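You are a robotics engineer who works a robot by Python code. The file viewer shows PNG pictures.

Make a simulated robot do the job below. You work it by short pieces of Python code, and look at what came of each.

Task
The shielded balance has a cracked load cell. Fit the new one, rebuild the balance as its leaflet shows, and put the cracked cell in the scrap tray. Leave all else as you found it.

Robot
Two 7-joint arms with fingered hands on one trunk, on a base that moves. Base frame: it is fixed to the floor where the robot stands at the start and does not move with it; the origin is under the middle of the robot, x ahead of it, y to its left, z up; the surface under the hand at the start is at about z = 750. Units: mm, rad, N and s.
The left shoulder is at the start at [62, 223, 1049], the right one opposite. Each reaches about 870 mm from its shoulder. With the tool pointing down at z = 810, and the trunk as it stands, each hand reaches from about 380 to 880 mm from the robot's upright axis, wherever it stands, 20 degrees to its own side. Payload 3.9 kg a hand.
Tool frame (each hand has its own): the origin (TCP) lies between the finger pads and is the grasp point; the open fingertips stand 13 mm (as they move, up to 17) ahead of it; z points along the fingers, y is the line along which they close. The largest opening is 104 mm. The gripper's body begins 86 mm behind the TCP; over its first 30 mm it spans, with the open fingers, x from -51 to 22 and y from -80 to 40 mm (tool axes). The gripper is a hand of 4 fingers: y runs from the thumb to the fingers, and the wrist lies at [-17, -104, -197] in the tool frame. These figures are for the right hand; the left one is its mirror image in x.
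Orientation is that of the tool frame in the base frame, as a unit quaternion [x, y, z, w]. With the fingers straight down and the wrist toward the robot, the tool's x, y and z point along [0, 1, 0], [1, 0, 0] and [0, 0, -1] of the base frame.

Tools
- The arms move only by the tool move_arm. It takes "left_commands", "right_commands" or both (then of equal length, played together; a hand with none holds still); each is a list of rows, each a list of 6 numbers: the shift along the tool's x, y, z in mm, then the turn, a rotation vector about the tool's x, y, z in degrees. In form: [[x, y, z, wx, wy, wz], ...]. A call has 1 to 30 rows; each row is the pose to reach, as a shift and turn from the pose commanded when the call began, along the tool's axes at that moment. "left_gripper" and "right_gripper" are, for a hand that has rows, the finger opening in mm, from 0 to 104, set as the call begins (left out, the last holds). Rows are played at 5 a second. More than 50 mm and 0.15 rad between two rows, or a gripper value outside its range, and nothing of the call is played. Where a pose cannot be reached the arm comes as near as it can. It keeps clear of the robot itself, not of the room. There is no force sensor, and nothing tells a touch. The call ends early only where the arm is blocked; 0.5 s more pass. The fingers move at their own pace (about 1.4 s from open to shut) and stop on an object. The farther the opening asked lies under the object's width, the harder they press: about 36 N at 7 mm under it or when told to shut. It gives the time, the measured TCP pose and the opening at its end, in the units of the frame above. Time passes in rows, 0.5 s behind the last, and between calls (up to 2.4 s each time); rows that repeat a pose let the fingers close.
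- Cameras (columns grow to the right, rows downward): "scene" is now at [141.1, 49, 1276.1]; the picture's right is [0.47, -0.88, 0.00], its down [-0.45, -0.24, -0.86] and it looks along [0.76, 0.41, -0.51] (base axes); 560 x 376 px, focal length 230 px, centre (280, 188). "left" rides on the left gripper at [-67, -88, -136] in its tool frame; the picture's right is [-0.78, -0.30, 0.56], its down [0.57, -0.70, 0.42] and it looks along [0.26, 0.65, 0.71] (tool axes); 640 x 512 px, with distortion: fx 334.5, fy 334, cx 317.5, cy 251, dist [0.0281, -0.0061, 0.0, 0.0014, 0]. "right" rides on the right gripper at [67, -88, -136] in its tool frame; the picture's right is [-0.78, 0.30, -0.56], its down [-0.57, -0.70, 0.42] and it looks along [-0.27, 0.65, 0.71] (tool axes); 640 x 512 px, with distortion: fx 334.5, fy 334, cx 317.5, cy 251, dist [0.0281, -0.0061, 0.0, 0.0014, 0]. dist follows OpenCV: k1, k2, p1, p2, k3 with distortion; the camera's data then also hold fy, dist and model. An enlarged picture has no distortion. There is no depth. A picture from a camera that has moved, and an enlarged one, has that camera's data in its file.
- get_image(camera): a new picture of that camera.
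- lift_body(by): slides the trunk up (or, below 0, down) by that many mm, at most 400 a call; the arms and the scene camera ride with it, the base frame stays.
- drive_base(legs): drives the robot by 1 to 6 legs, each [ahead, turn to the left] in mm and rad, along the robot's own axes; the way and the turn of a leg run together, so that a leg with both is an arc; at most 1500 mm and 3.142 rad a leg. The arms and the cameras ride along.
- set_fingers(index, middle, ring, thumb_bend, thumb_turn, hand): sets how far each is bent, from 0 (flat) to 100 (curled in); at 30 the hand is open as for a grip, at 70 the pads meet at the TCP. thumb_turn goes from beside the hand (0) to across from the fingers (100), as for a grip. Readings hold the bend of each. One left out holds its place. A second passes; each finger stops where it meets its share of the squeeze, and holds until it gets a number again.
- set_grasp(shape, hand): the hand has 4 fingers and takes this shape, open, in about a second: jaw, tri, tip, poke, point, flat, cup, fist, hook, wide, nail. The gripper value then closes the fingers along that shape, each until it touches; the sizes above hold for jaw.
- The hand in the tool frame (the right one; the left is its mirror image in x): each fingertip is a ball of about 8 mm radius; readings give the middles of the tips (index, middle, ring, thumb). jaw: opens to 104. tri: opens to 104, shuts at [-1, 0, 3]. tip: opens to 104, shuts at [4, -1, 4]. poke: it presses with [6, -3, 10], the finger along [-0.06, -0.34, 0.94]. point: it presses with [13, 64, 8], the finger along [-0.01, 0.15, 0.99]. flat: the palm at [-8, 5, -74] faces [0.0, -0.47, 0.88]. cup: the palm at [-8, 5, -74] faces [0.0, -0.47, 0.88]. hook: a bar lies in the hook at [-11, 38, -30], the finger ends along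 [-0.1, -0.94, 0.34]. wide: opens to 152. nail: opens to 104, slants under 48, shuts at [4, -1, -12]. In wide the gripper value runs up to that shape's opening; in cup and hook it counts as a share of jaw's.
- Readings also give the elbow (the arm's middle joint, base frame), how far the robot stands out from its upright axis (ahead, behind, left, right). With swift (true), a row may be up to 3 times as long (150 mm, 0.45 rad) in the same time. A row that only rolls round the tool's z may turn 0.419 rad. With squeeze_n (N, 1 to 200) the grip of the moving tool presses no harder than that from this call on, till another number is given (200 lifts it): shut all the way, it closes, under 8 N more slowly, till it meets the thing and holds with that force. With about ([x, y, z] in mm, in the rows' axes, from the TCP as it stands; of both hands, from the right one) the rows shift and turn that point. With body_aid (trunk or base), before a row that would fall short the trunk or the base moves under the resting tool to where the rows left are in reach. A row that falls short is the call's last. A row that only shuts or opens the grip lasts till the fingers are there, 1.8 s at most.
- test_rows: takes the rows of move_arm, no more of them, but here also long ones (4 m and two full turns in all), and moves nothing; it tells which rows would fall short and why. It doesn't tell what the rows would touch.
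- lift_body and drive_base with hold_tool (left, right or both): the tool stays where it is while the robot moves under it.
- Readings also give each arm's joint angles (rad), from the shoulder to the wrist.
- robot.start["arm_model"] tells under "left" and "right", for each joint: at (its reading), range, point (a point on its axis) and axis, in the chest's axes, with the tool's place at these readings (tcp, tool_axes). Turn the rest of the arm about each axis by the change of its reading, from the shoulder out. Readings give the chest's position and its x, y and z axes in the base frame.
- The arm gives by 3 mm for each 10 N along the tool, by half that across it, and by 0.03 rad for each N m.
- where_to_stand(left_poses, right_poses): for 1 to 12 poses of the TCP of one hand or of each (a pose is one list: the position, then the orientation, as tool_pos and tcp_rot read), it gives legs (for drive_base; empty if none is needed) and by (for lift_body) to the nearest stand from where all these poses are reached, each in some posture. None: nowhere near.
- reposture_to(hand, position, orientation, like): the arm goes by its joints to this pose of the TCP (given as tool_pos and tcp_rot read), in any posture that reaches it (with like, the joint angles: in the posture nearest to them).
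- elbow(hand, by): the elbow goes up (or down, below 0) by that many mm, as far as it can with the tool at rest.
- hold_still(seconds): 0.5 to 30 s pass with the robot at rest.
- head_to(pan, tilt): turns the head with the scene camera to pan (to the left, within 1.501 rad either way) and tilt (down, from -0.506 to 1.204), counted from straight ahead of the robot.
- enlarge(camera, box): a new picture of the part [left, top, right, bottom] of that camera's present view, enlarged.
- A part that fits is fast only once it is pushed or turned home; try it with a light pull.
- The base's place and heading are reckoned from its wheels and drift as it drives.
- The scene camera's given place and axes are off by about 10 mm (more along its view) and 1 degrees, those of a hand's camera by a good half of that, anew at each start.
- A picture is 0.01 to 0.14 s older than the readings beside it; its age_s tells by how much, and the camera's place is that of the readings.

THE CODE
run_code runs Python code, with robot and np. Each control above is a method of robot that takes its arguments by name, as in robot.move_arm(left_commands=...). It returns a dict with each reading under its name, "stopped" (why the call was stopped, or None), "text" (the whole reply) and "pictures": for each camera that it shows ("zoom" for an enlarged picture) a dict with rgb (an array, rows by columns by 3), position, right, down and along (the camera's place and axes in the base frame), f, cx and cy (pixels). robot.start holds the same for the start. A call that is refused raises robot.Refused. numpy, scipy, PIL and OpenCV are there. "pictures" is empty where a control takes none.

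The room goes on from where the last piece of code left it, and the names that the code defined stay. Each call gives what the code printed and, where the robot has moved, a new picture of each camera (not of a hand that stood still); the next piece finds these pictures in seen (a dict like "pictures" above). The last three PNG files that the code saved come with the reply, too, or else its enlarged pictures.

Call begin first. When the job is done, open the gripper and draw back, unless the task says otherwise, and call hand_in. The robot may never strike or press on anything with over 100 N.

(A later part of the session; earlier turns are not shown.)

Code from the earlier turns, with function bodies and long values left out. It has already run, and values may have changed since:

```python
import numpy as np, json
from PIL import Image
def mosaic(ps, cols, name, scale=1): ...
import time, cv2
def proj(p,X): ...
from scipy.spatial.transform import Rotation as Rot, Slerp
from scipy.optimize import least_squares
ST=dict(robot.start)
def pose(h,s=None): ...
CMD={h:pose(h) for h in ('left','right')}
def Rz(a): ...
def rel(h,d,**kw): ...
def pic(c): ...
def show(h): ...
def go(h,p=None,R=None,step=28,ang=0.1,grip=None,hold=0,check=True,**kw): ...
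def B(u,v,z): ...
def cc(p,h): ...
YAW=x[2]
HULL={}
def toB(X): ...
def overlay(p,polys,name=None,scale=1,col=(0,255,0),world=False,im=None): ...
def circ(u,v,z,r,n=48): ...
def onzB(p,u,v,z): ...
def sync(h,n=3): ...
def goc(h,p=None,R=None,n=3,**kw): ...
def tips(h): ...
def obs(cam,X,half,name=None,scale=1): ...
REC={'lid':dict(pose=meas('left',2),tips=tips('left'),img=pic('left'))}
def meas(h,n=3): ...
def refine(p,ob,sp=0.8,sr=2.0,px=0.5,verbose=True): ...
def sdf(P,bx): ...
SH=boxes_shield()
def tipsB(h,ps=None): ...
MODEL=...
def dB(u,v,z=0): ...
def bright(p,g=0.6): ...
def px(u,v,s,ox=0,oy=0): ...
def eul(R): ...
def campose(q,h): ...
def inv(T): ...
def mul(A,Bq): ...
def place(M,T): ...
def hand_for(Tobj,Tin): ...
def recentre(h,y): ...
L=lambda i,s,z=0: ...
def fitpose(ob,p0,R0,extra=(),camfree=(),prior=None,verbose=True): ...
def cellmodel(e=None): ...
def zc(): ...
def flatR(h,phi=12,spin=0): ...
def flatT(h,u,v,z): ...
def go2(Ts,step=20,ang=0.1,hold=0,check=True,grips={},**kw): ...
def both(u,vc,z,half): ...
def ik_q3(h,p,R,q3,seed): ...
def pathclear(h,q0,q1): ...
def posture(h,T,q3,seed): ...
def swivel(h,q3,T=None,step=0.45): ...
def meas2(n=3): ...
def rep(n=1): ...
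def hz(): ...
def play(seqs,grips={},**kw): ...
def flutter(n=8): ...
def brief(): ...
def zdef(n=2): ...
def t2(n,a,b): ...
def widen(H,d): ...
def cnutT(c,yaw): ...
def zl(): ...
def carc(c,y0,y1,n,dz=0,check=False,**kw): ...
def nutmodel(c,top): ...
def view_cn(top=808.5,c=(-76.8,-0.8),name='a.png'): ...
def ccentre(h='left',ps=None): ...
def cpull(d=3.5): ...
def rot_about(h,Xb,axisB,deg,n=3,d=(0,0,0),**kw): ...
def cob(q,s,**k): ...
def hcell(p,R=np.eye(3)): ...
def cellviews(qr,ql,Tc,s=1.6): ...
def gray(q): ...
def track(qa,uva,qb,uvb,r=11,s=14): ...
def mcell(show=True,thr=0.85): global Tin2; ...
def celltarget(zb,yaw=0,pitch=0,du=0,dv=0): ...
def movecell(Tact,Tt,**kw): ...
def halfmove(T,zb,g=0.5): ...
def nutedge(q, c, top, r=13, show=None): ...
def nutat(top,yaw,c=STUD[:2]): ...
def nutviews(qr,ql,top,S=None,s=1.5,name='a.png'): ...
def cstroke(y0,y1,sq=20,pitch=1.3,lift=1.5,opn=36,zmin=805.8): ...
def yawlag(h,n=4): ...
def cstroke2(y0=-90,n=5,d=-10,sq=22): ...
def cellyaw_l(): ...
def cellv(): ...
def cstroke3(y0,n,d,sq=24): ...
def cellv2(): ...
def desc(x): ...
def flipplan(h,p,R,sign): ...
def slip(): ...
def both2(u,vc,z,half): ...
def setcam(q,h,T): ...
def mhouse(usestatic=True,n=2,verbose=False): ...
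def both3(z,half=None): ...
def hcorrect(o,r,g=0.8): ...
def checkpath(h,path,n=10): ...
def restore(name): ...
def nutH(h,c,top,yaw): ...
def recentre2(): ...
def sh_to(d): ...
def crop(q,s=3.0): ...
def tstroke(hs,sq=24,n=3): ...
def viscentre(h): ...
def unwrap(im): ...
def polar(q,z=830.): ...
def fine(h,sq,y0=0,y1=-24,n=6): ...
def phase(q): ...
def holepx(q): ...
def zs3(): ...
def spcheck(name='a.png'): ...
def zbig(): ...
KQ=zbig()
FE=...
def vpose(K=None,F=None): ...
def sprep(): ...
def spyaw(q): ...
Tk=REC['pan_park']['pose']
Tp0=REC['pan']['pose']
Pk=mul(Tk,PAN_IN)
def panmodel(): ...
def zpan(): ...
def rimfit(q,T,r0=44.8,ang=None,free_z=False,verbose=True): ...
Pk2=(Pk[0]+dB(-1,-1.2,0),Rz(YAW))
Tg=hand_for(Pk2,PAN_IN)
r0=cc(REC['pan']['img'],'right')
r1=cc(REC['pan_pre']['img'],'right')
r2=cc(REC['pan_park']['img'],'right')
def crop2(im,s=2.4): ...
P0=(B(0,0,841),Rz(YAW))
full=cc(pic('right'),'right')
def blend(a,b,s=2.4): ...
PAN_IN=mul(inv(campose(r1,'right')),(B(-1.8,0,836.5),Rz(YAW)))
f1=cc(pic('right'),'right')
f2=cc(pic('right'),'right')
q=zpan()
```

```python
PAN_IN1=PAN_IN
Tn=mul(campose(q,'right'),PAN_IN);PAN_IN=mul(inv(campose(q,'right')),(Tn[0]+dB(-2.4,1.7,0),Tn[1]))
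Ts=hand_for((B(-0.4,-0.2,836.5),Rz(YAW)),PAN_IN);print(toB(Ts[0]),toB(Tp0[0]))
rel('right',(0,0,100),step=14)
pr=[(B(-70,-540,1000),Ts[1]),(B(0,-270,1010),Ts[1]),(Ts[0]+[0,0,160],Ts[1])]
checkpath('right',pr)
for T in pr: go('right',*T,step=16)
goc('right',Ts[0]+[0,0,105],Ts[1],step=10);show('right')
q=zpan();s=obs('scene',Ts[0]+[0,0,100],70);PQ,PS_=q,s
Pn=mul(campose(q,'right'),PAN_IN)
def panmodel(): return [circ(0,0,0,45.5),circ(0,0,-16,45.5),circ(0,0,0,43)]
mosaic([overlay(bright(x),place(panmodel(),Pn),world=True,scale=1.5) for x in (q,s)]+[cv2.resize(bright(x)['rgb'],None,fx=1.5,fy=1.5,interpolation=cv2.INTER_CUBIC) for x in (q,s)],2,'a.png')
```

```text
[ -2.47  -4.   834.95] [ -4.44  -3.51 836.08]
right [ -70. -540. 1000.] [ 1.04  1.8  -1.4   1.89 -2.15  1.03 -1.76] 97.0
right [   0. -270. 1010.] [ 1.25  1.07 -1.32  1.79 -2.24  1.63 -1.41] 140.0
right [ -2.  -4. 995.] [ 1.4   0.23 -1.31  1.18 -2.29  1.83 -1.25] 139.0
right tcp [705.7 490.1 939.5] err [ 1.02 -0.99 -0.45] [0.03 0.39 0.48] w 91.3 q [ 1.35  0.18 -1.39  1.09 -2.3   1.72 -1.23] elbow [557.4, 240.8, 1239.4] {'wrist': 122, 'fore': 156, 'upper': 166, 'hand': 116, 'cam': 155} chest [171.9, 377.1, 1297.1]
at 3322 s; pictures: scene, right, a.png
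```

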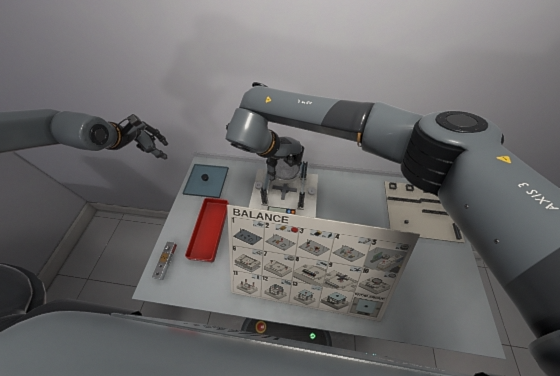

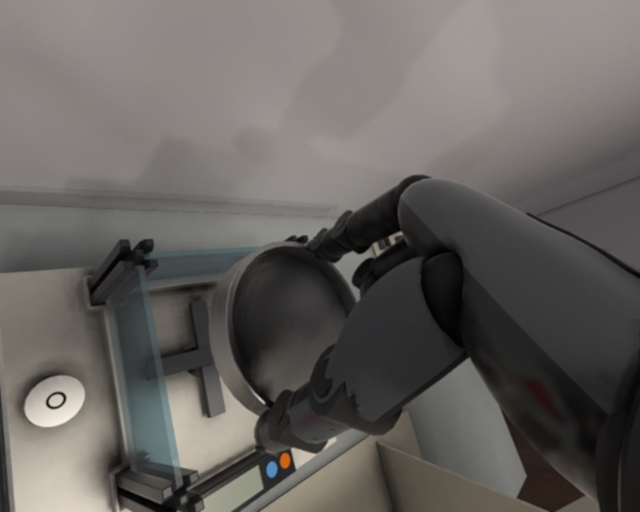

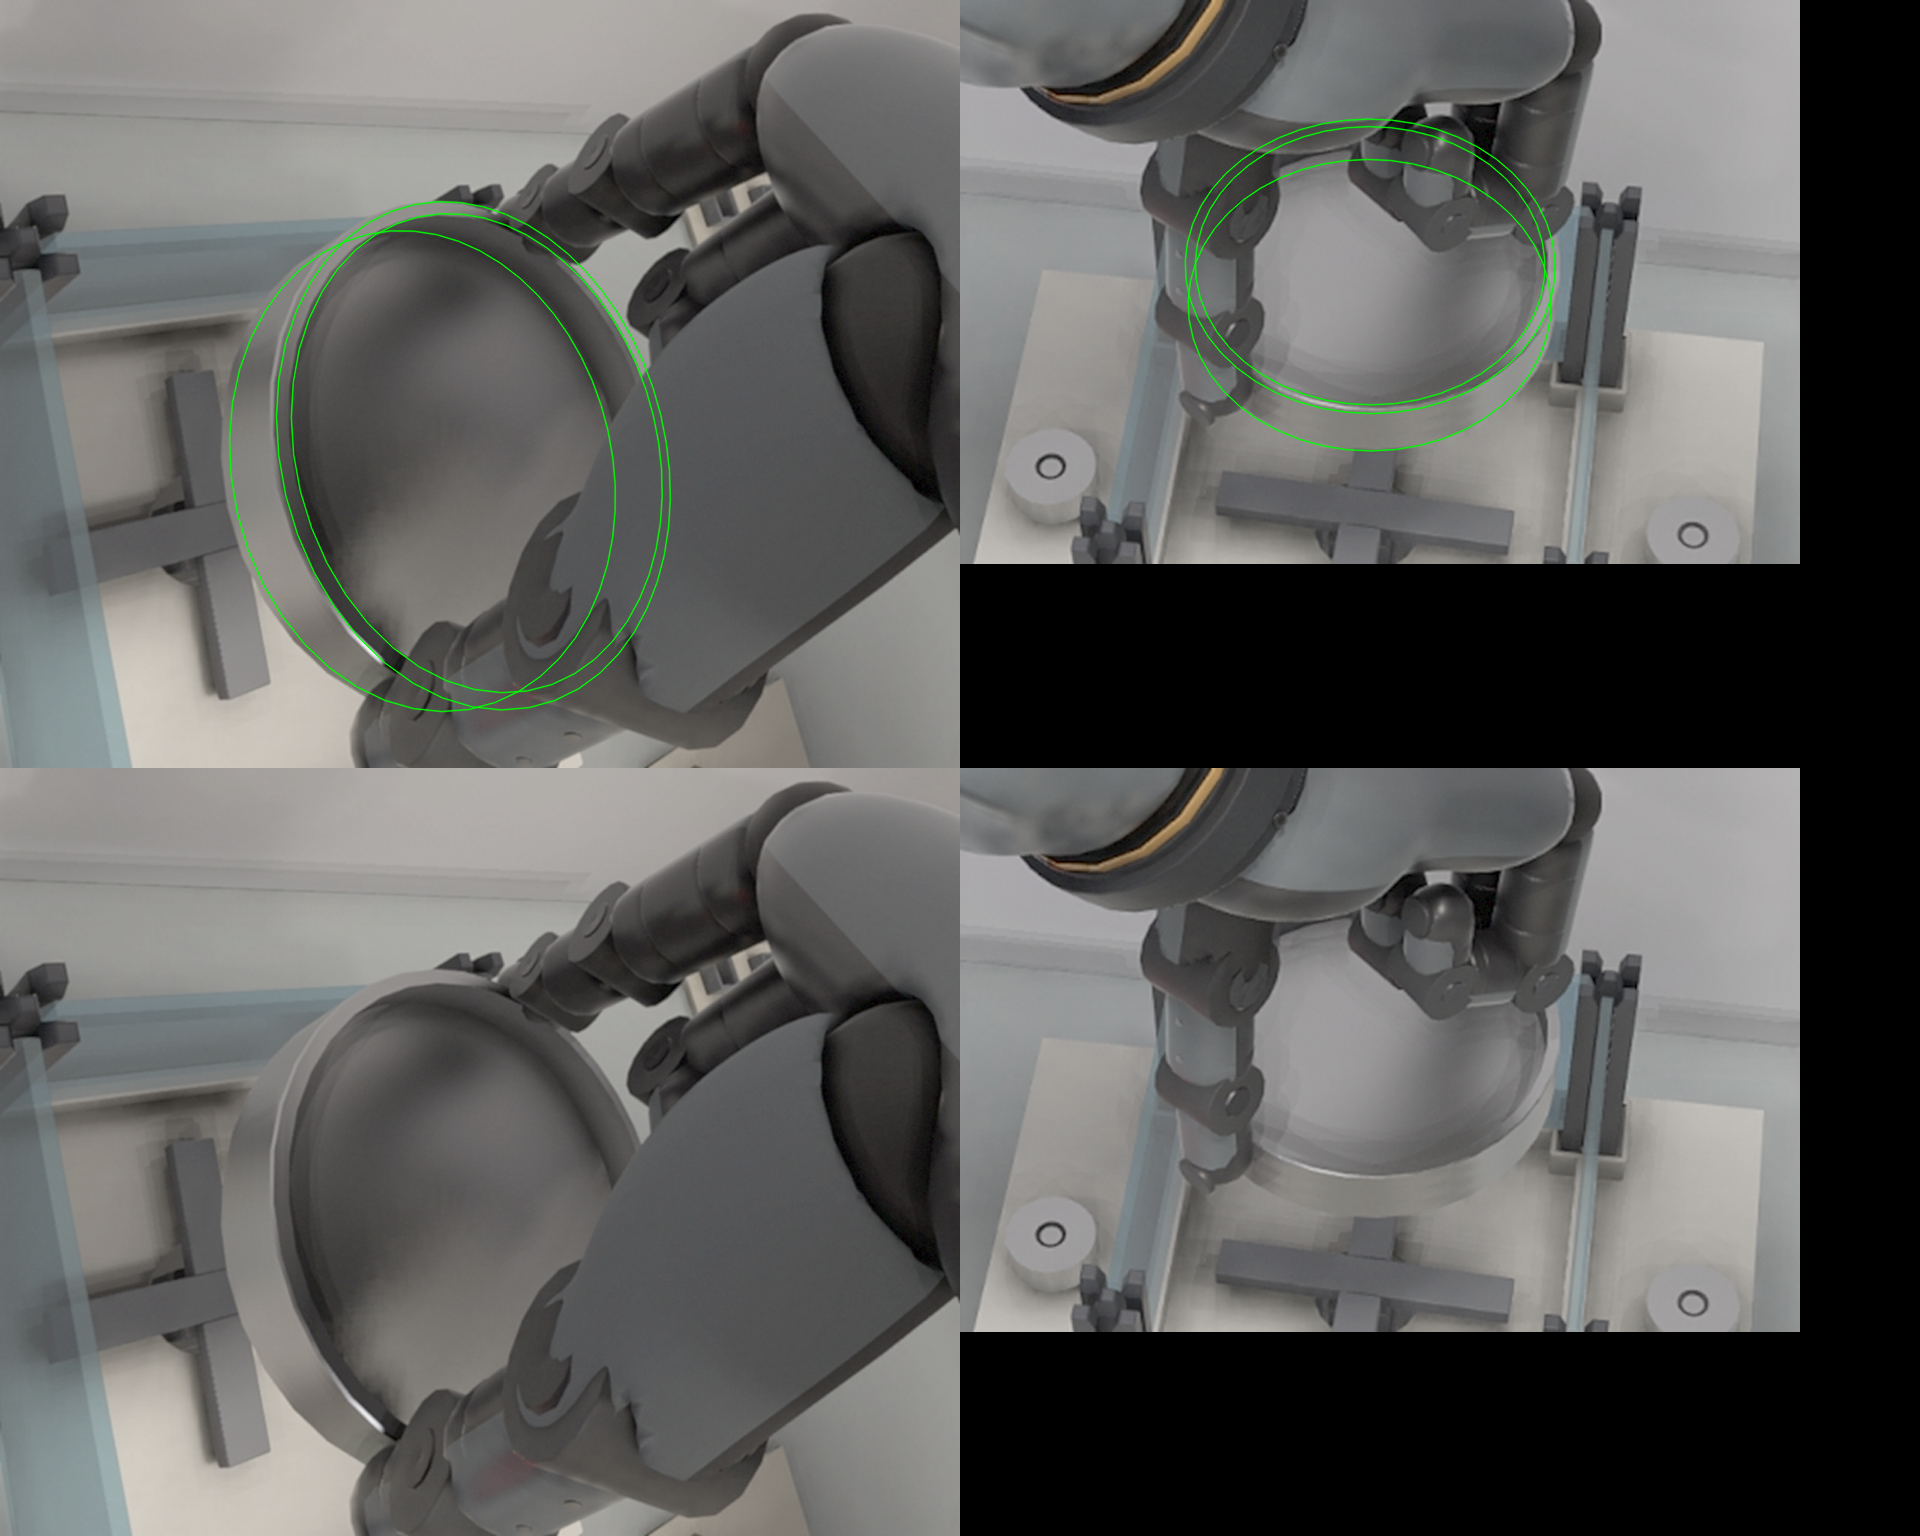

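```python
def cdist(q,T,r_,z,uv):
    t=np.linspace(0,2*np.pi,720);P=np.c_[r_*np.cos(t),r_*np.sin(t),np.full(720,z)]@T[1].T+T[0];U=proj(q,P);out=[]
    c=U.mean(0)
    for p in uv:
        i=np.linalg.norm(U-p,axis=1).argmin();tg=U[(i+1)%719]-U[(i-1)%719];n=np.array([tg[1],-tg[0]]);n/=np.linalg.norm(n);out.append((p-U[i])@n)
    return np.array(out)
def P15(L,ox=0,oy=768): return [px(u,v,1.5,ox,oy) for u,v in L]
eo=P15([(440,969),(395,978),(345,1005),(273,1165),(273,1245),(296,1323),(341,1391),(380,1430),(600,1061),(640,1144),(480,975)])
eb=P15([(222,1200),(232,1113),(262,1064),(231,1292),(262,1369),(310,1426),(360,1462)])
ei=P15([(440,982),(289,1190),(294,1122),(318,1062),(355,1015),(400,990),(485,988)])
so=P15([(1300,1168),(1370,1178),(1450,1168),(1510,1136),(1550,1080),(1560,1035)],960);sb=P15([(1290,1201),(1375,1217),(1470,1198),(1525,1160)],960)
T0=mul(campose(PQ,'right'),PAN_IN)
def f(x):
    T=(T0[0]+x[:3],Rot.from_rotvec([x[3]*.01,x[4]*.01,0]).as_matrix()@T0[1]);T2=(T[0]+x[8:11],T[1])
    return np.r_[cdist(PQ,T,x[5],0,eo),cdist(PQ,T,x[5],-x[6],eb),cdist(PQ,T,x[7],0,ei),cdist(PS_,T2,x[5],0,so)*.7,cdist(PS_,T2,x[5],-x[6],sb)*.7,x[8:11]/1.2,x[:3]/3,(x[5]-45.5)/0.5]
sol=least_squares(f,np.r_[np.zeros(5),45.5,17,43,0,0,0],loss='soft_l1');x=sol.x
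print('shift B',(x[:3]@Rz(YAW)).round(2),'tilt B',np.degrees(np.r_[x[3:5]*.01,0]@Rz(YAW)).round(2),x[5:].round(2),np.abs(f(x)).round(1))
Tf=(T0[0]+x[:3],Rot.from_rotvec([x[3]*.01,x[4]*.01,0]).as_matrix()@T0[1]);print(toB(Tf[0]),eul(Tf[1]))
PAN_F=mul(inv(campose(PQ,'right')),Tf);PD=x[5:8]
Hs=HULL['tip97'];Hs=Hs[Hs[:,2]>-100]
def pcl(T):
    P=Hs@(Rz(-YAW)@T[1]).T+toB(T[0]);Q=P[P[:,2]<900].copy();Q[:,2]=860;d=sdf(Q,SH[:4]+SH[8:11]);return d.min(0).round(1)
print('orig',pcl(Tp0));print('now',pcl(Ts));print('fit',pcl(hand_for((B(-0.4,-0.2,836.5),Rz(YAW)),PAN_F)))
```

```text
shift B [ 0.39  0.17 -1.55] tilt B [ 0.47 -0.9   0.  ] [45.51 17.31 42.72  1.46 -1.32  0.54] [0.1 1.5 0.8 0.7 2.2 2.4 0.4 0.9 1.4 0.6 0.3 1.1 4.4 2.6 0.5 0.3 0.4 1.1 0.2 0.9 0.4 0.2 0.4 0.2 0.2 0.7 0.9 0.1 0.5 0.3 0.1 0.2 1.1 0.  1.5 1.2 1.1 0.4 0.1
 0.1 0.5 0. ]
[ -0.06   0.31 940.51] [ 0.24 -0.54  0.42]
orig [26.   2.4  5.3 45.1  7.3  4.2  3.3]
now [27.3  3.   3.5 43.3  7.7  3.8  1.4]
fit [27.6  3.2  3.7 43.1  7.4  3.9  1.8]
at 3322 s; pictures: none, as the robot has not moved
```

```python
PAN_IN=PAN_F
for dy in (-3,-2,-1,0,1,2,3): print(dy,pcl(hand_for((B(-0.4,-0.2,836.0),Rz(YAW+dy)),PAN_IN)))
best=max((-3,-2,-1,0,1,2,3),key=lambda dy:pcl(hand_for((B(-0.4,-0.2,836.0),Rz(YAW+dy)),PAN_IN)).min());print(best)
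Ts=hand_for((B(-0.4,-0.2,836.0),Rz(YAW+best)),PAN_IN)
goc('right',Ts[0]+[0,0,84],Ts[1],step=6)
ims=[]
for z in (66,48,30):
    go('right',Ts[0]+[0,0,z],Ts[1],step=4,check=False,hold=1);m=meas('right',2);print(z,toB(mul(m,PAN_IN)[0]).round(1),eul(mul(m,PAN_IN)[1]).round(1),ST['right_width'])
    if np.linalg.norm(m[0]-CMD['right'][0])>3: break
q=zbig();s=obs('scene',B(0,0,850),75);Pn=mul(campose(q,'right'),PAN_IN)
def panmodel(): return [circ(0,0,0,45.5),circ(0,0,-17.3,45.5)]
mosaic([overlay(x,MODEL[1:],col=(255,0,0),scale=1.5,im=overlay(bright(x),place(panmodel(),Pn),world=True,scale=1.5)) for x in (q,s)],2,'a.png')
KP=q;Image.fromarray(cv2.resize(bright(q)['rgb'],None,fx=2.5,fy=2.5,interpolation=cv2.INTER_CUBIC)).save('b.png')
```

```text
-3 [27.   1.4  3.6 42.8  6.3  3.7  3.7]
-2 [27.2  1.6  3.7 42.9  6.6  4.1  3.1]
-1 [27.4  2.3  3.7 43.   7.   4.   2.4]
0 [27.6  3.2  3.7 43.1  7.4  3.9  1.8]
1 [27.8  4.   3.7 43.3  7.8  3.8  1.2]
2 [28.1  4.7  3.8 43.4  8.3  3.7  0.6]
3 [28.4  5.5  3.6 43.3  8.7  3.6  0. ]
-1
66 [ -0.8  -1.4 902.5] [-1.1 -0.1 -0.1] 91.3
48 [ -0.9  -1.5 883.9] [-1.   0.  -0.2] 91.3
30 [ -0.4  -2.4 865.2] [-1.  -0.  -0.1] 91.3
at 3330 s; pictures: scene, right, a.png, b.png
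```

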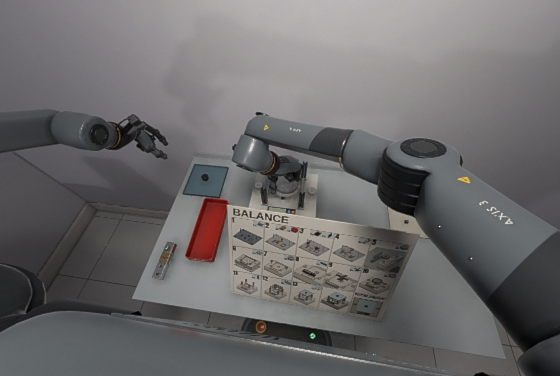

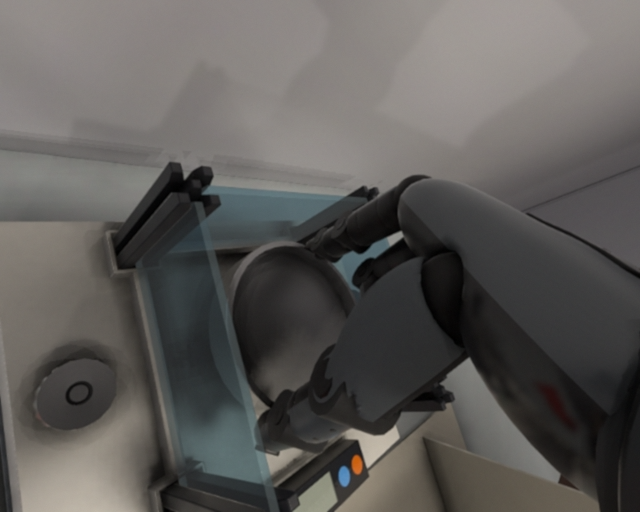

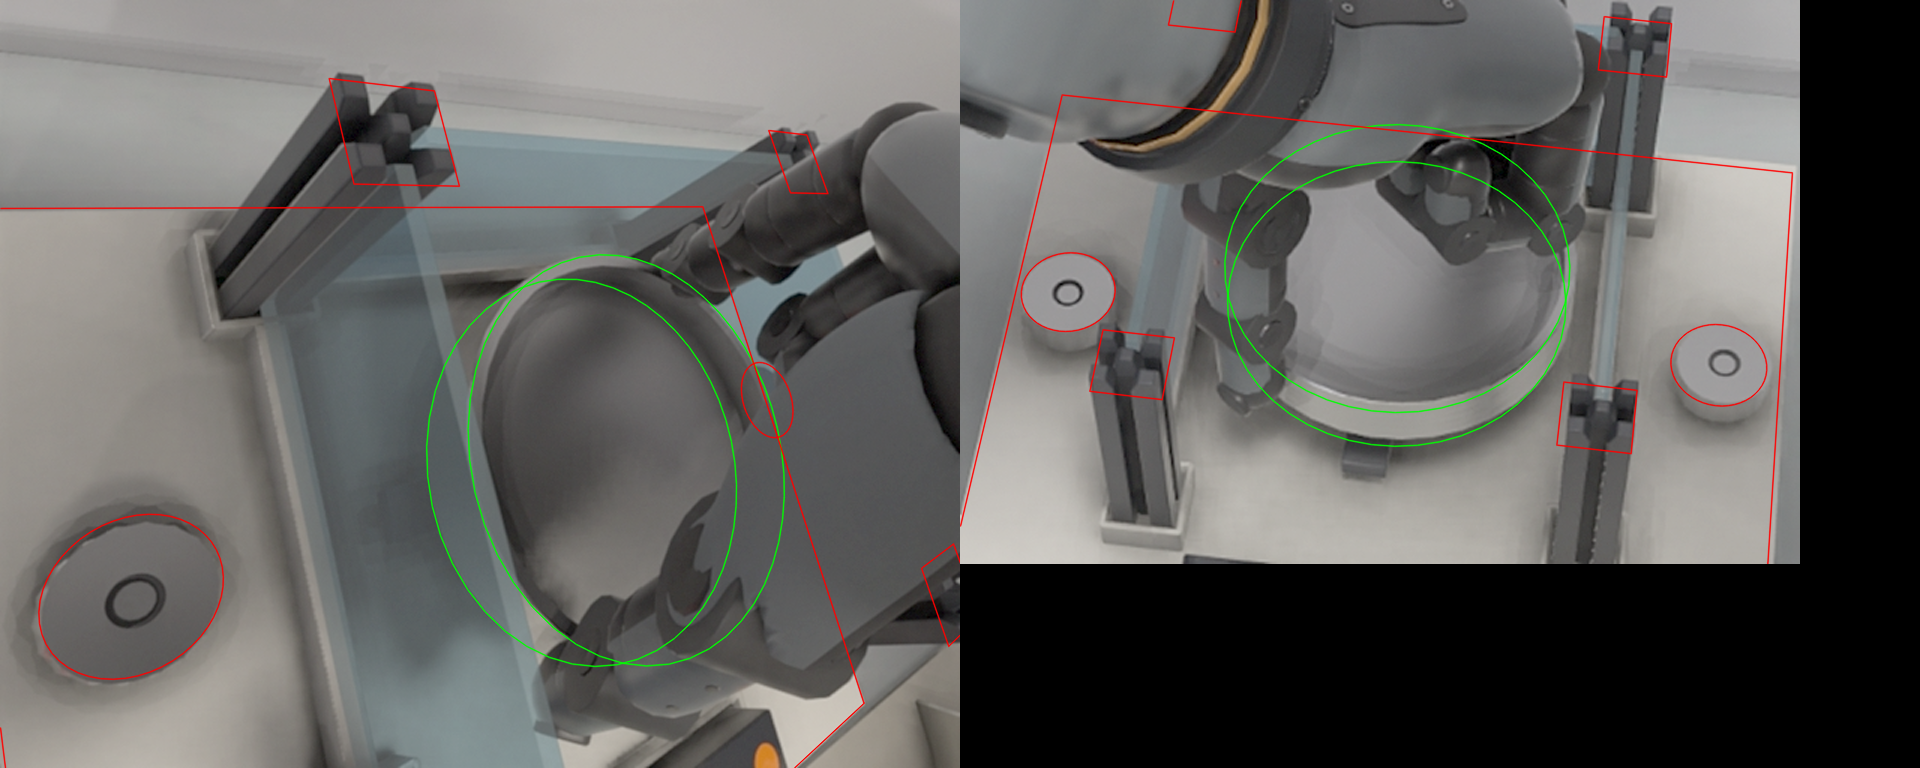

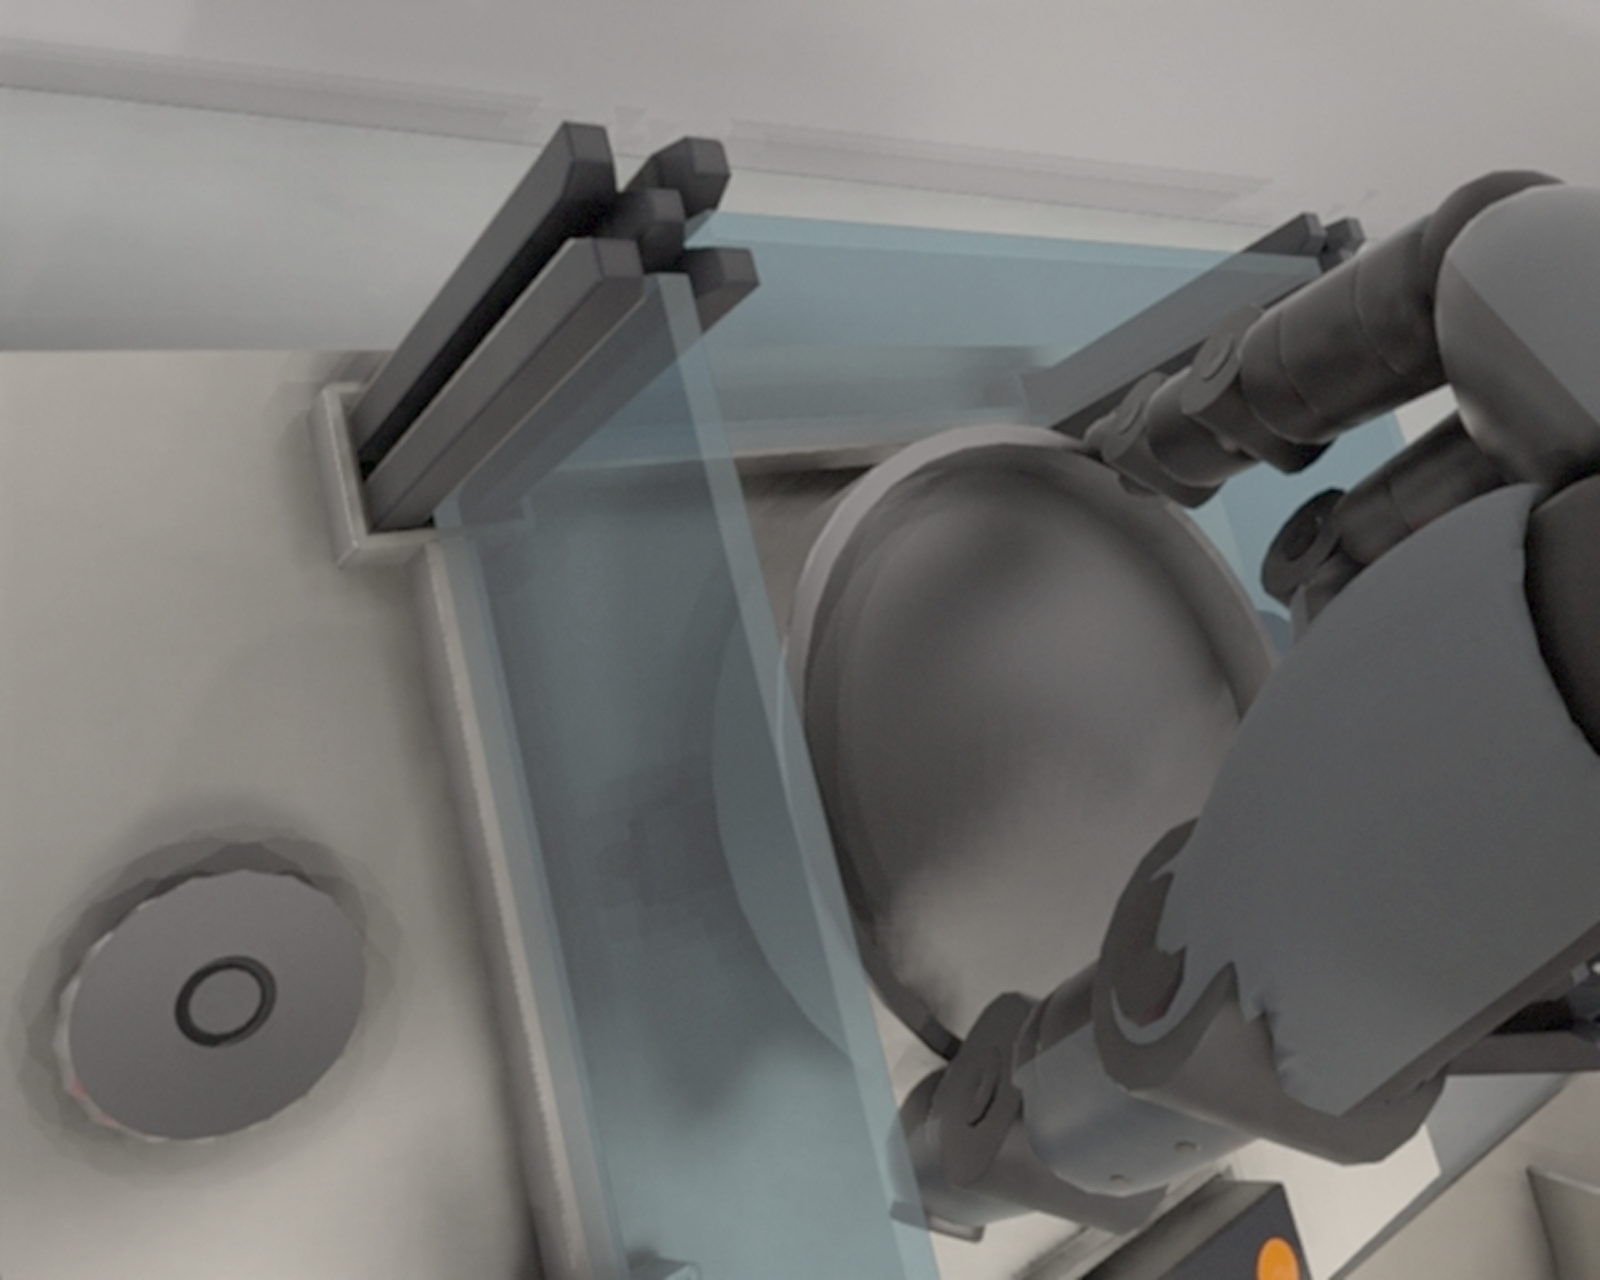

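```python
FE_sp,KQ_sp=FE,KQ
pts=[(0,225,1001),(1,663,215),(2,613,258),(3,586,142),(4,370,533),(5,1316,228),(7,1277,1270),(9,327,392)]
KP2=refine(KP,[(FE_sp[i][0],px(u,v,2.5)) for i,u,v in pts],sp=2,sr=3,px=1.0)
FE=[(onzB(KP2,*px(u,v,2.5),FE_sp[i][0][2]),px(u,v,2.5)) for i,u,v in pts if i!=7]+[(onzB(KP2,*px(1276,1245,2.5),837),px(1276,1240,2.5))][:0]+[(onzB(KP2,*px(1235,1182,2.5),837),px(1235,1182,2.5))][:0];KQ=KP
def panrep():
    T,n,q2=vpose();P_=mul(T,PAN_IN);c=toB(P_[0]);r_=toB(mul(pose('right'),PAN_IN)[0])
    print('cmd z',round(CMD['right'][0][2],1),'pan',c.round(2),eul(P_[1]).round(1),n,'read',r_.round(1),ST['right_width']);return c
c=panrep()
rel('right',dB(0.2-c[0],0-c[1],-6),step=3,check=False,hold=1);c=panrep()
rel('right',dB((0.2-c[0])*.6,-c[1]*.6,-8),step=3,check=False,hold=1);c=panrep()
rel('right',dB((0.2-c[0])*.6,-c[1]*.6,-5),step=3,check=False,hold=1);c=panrep()
q=zbig();s=obs('scene',B(0,0,835),75)
mosaic([cv2.resize(bright(x)['rgb'],None,fx=1.5,fy=1.5,interpolation=cv2.INTER_CUBIC) for x in (q,s)],2,'a.png')
```

```text
refine [-1.64  0.31  3.27 -1.93 -1.26  2.26] res 3.96
cmd z 866.1 pan [ -1.01  -2.57 861.46] [-1.1 -0.1 -0. ] 7 read [  0.6  -3.1 865.5] 91.3
cmd z 860.1 pan [ -0.78  -0.42 856.72] [-1.2 -0.  -0.1] 7 read [ -0.1  -0.5 858.8] 91.3
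cmd z 852.1 pan [  0.01   0.4  847.86] [-1.2 -0.1 -0.1] 7 read [  0.6   0.3 852.2] 90.9
cmd z 847.1 pan [  0.64  -0.27 844.97] [-1.3  0.5 -0. ] 5 read [  2.1  -0.3 847.6] 90.9
at 3333 s; pictures: scene, right, a.png
```

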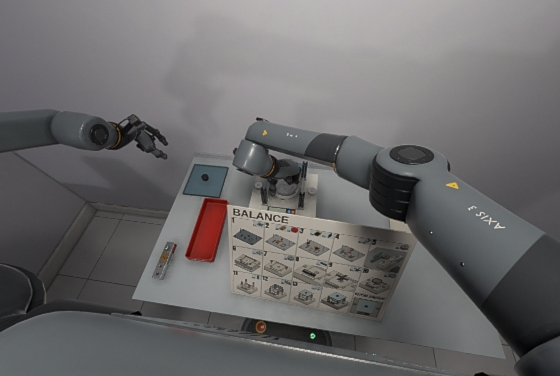

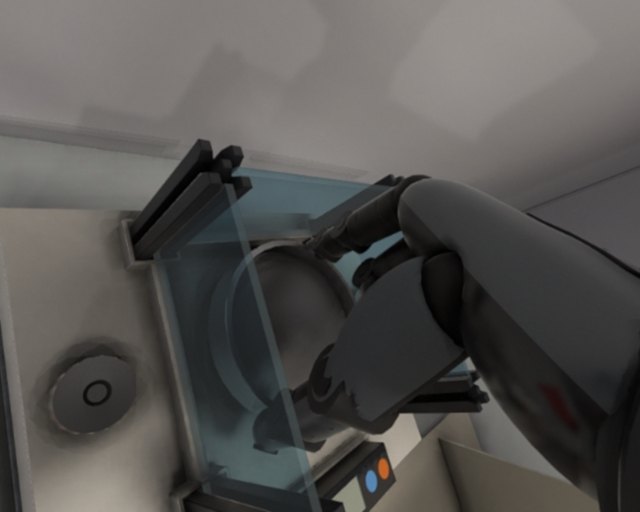

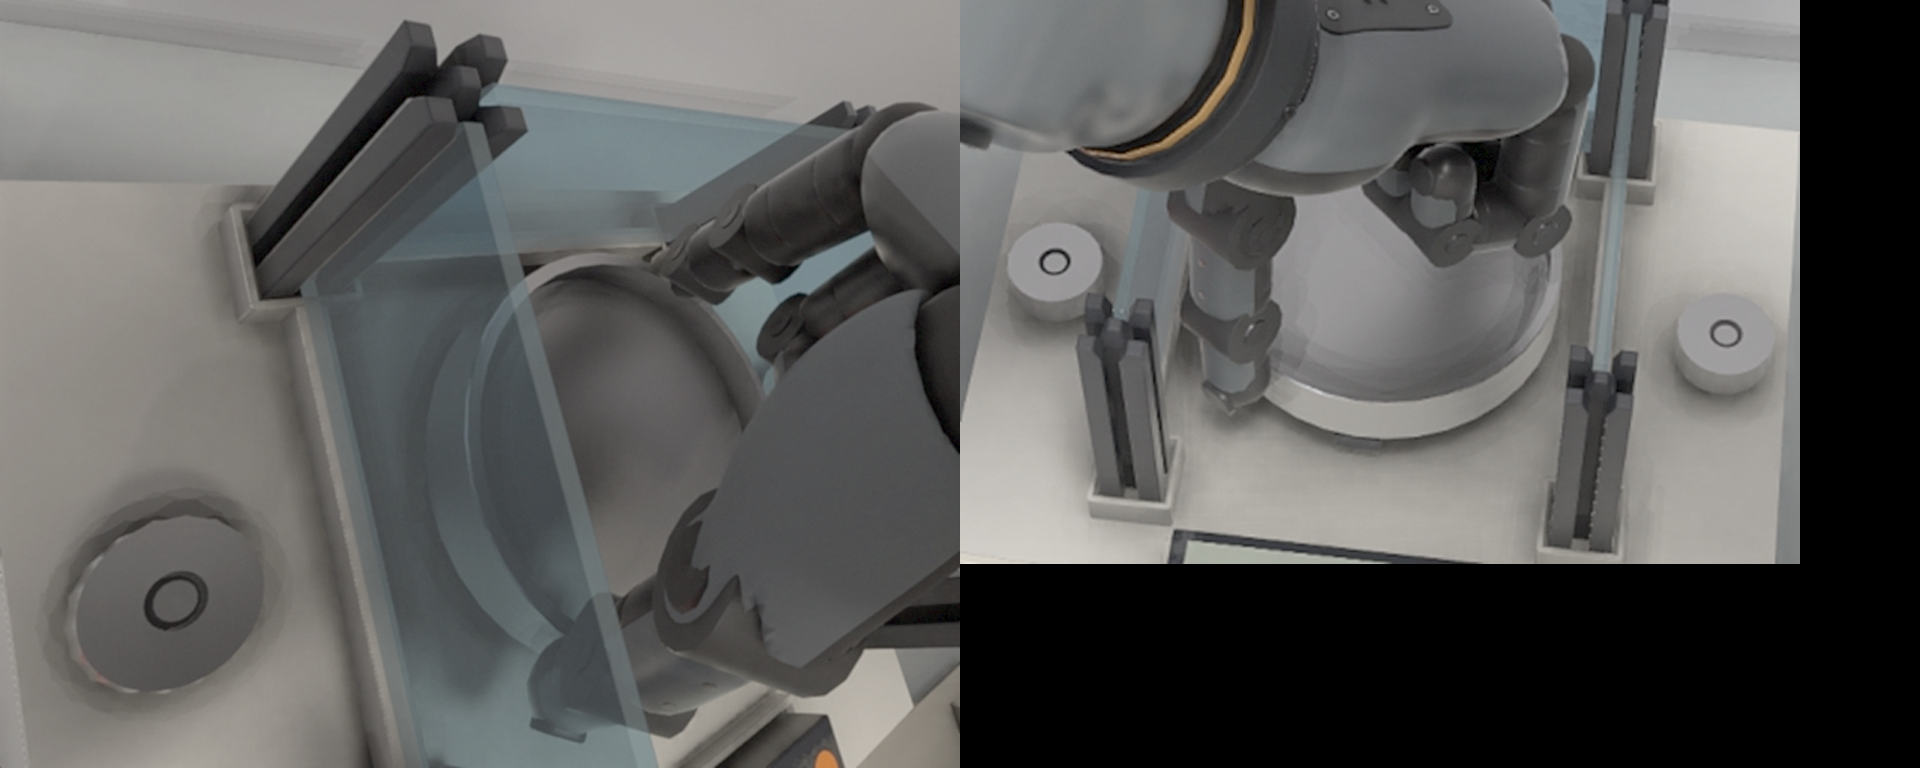

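```python
def rekey():
    global FE,KQ
    T,n,q2=vpose();FE=[(X,proj(q2,B(*X))[0]) for X,uv in FE if np.linalg.norm(np.array(X[:2])-[57,-57])>20];KQ=q2
rekey();q0_=zbig()
def inhand(q):
    return np.array([track(q0_,uv,q,uv,r=14,s=10)[0]-uv for uv in (px(600,262,1.5),px(735,385,1.5))]).round(1).tolist()
rel('right',dB(-0.4,0.1,0),check=False);z0=None
for i in range(10):
    rel('right',(0,0,-1.5),check=False,hold=1);c=panrep();ih=inhand(zbig());print('     ',ih)
    lag=c[2]-CMD['right'][0][2]
    if z0 is None: z0=lag
    if lag-z0>1.6 or np.abs(ih).max()>4: print('lag',lag-z0);break
q=zbig();s=obs('scene',B(0,0,835),75)
mosaic([cv2.resize(bright(x)['rgb'],None,fx=1.5,fy=1.5,interpolation=cv2.INTER_CUBIC) for x in (q,s)],2,'a.png')
```

```text
cmd z 845.6 pan [ -0.09   0.87 843.07] [-1.2  0.3 -0.2] 6 read [  1.1   1.7 845.6] 91.2
      [[0.7, 0.2], [1.2, -0.2]]
cmd z 844.1 pan [  0.02   1.21 841.48] [-1.2  0.3 -0.1] 6 read [  1.8   1.6 843.9] 91.2
      [[3.3, -0.2], [2.4, 1.0]]
cmd z 842.6 pan [ -0.98   0.67 840.64] [-1.1  0.3 -0.1] 5 read [ -0.3   0.3 842.9] 91.2
      [[3.1, -0.3], [2.4, 0.3]]
cmd z 841.1 pan [ -0.84   1.39 838.5 ] [-1.1  0.3 -0.2] 6 read [  0.7   1.2 840.3] 91.2
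      [[4.8, -0.7], [3.3, 1.3]]
lag -0.07483103618972109
at 3336 s; pictures: scene, right, a.png
```

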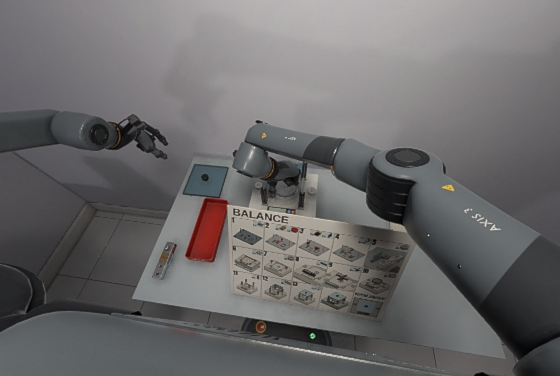

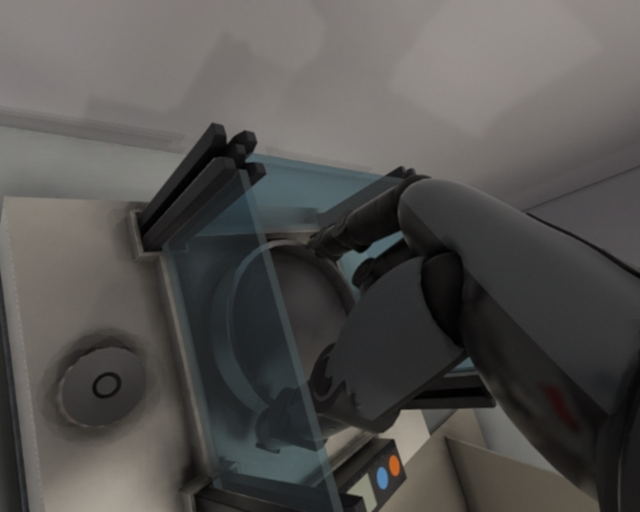

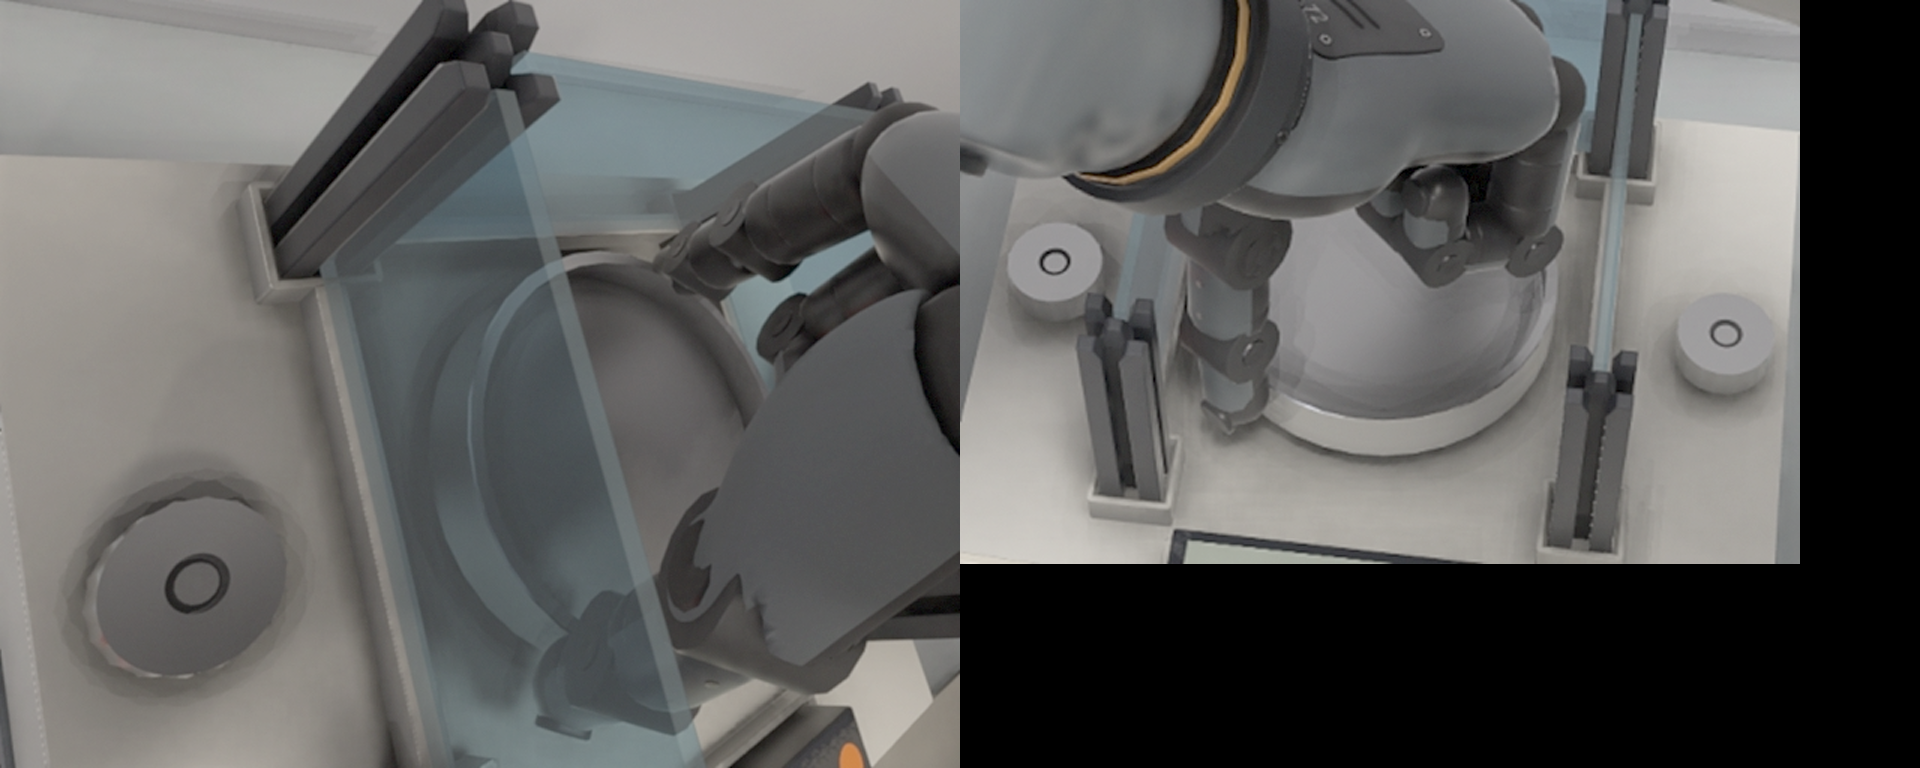

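```python
rekey();rel('right',dB(0.2,-0.9,0),check=False)
for i in range(6):
    rel('right',(0,0,-1.3),check=False,hold=1);c=panrep();ih=inhand(zbig());print('     ',ih)
    lag=c[2]-CMD['right'][0][2]
    if lag-z0>1.4 or np.abs(ih).max()>8: print('lag',lag-z0);break
q=zbig();s=obs('scene',B(0,0,835),75);full=cc(pic('right'),'right')
mosaic([cv2.resize(bright(x)['rgb'],None,fx=1.5,fy=1.5,interpolation=cv2.INTER_CUBIC) for x in (q,s)],2,'a.png')
mosaic([crop2(blend(r0,full))],1,'b.png',1.4)
```

```text
cmd z 839.8 pan [ -0.58   0.35 836.99] [-1.1  0.1 -0.3] 5 read [  0.9   0.3 838.8] 91.2
      [[8.6, -1.2], [3.3, 0.4]]
lag -0.28332343163549467
at 3337 s; pictures: scene, a.png, b.png
```

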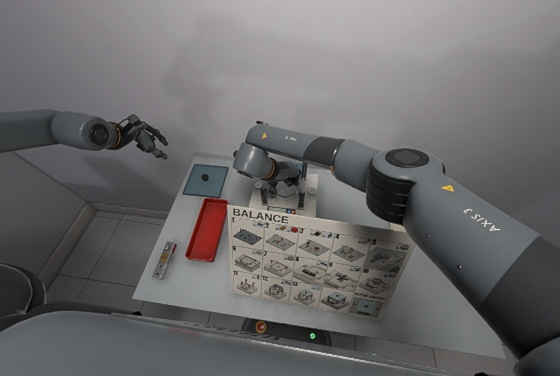

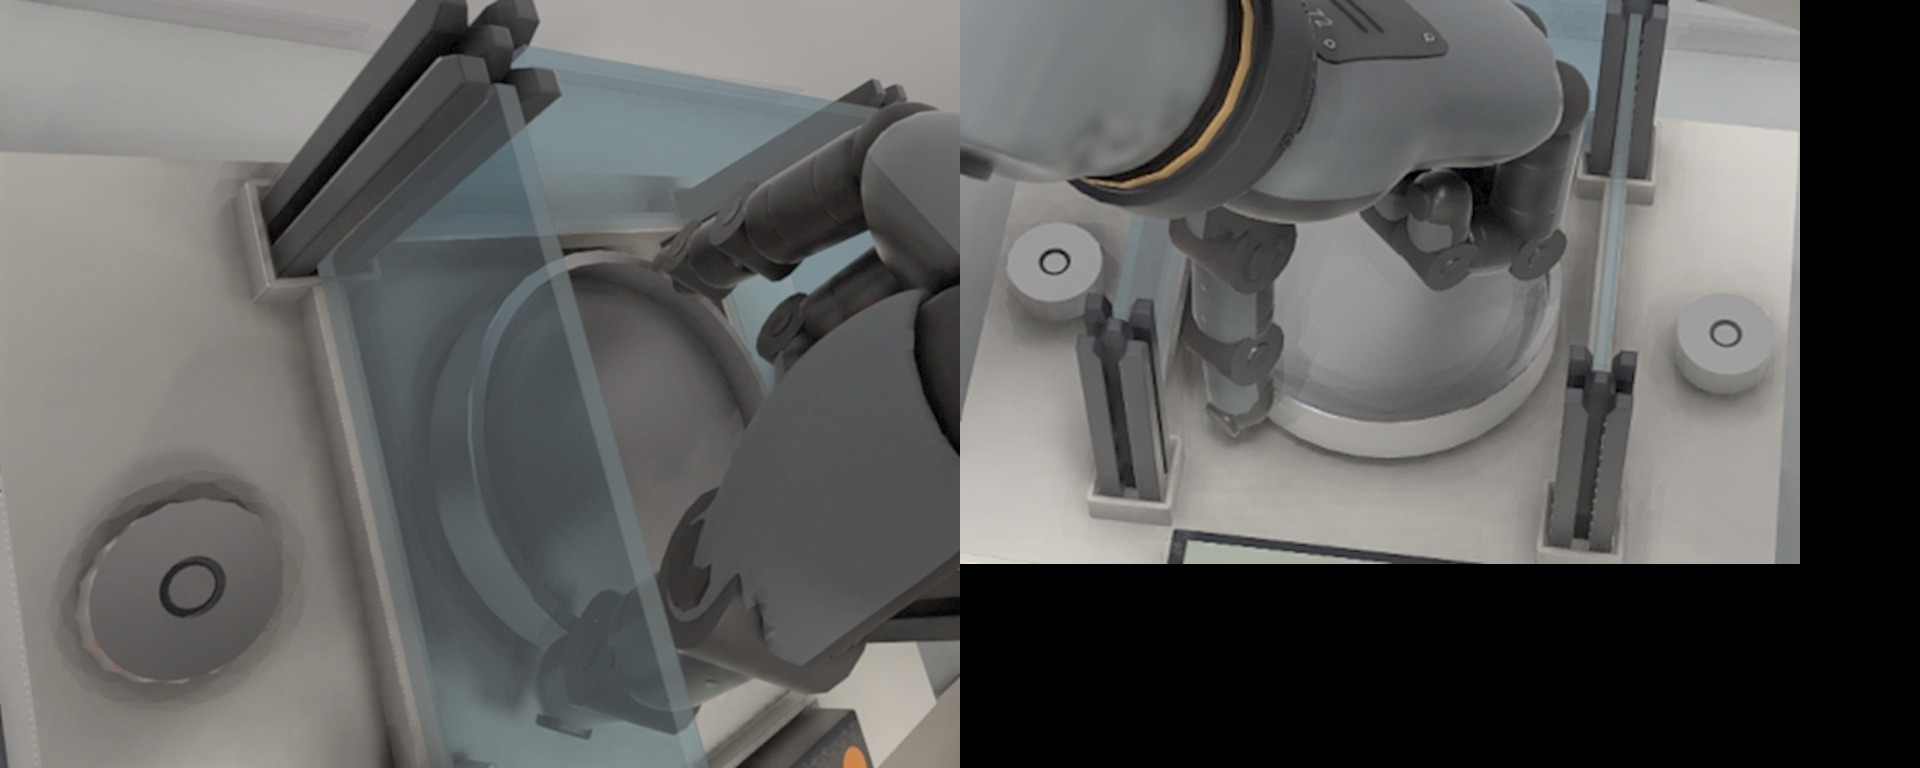

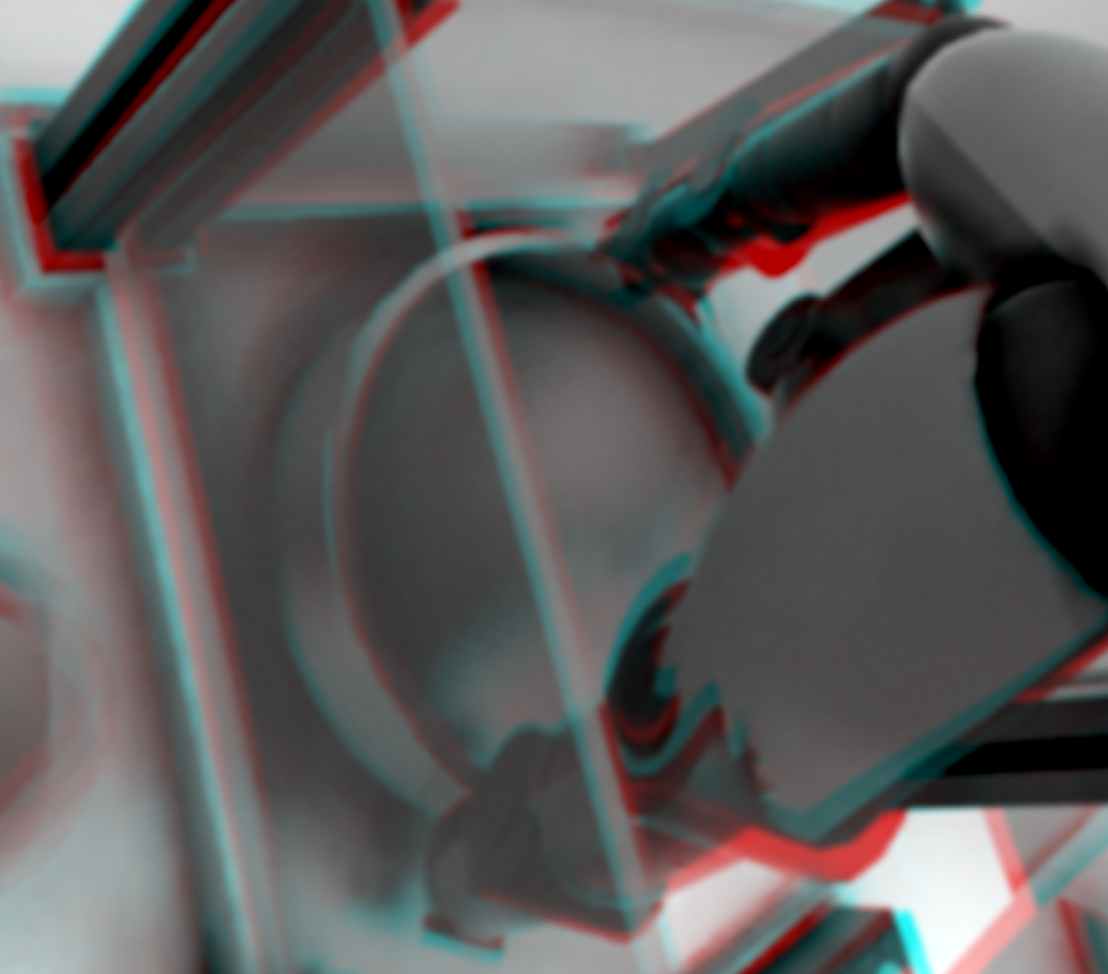

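```python
rekey()
for i in range(6):
    rel('right',(0,0,-1.3),check=False,hold=1);c=panrep();ih=inhand(zbig());print('     ',ih)
    lag=c[2]-CMD['right'][0][2]
    if lag-z0>1.2 or np.abs(ih[1]).max()>7 or CMD['right'][0][2]<834: print('lag',lag-z0);break
q=zbig();s=obs('scene',B(0,0,835),75);full=cc(pic('right'),'right')
mosaic([cv2.resize(bright(x)['rgb'],None,fx=1.5,fy=1.5,interpolation=cv2.INTER_CUBIC) for x in (q,s)],2,'a.png')
mosaic([crop2(blend(r0,full))],1,'b.png',1.4)
```

```text
cmd z 838.5 pan [ -0.35   0.79 836.77] [-1.1  0.  -0.3] 5 read [  1.    0.7 838.5] 91.2
      [[8.6, -1.2], [3.3, -1.5]]
cmd z 837.2 pan [ -0.31   0.59 836.44] [-1.  -0.  -0.3] 5 read [  1.1   0.5 838.3] 91.2
      [[7.6, -1.3], [4.2, -0.4]]
lag 1.7620891072153881
at 3338 s; pictures: scene, a.png, b.png
```

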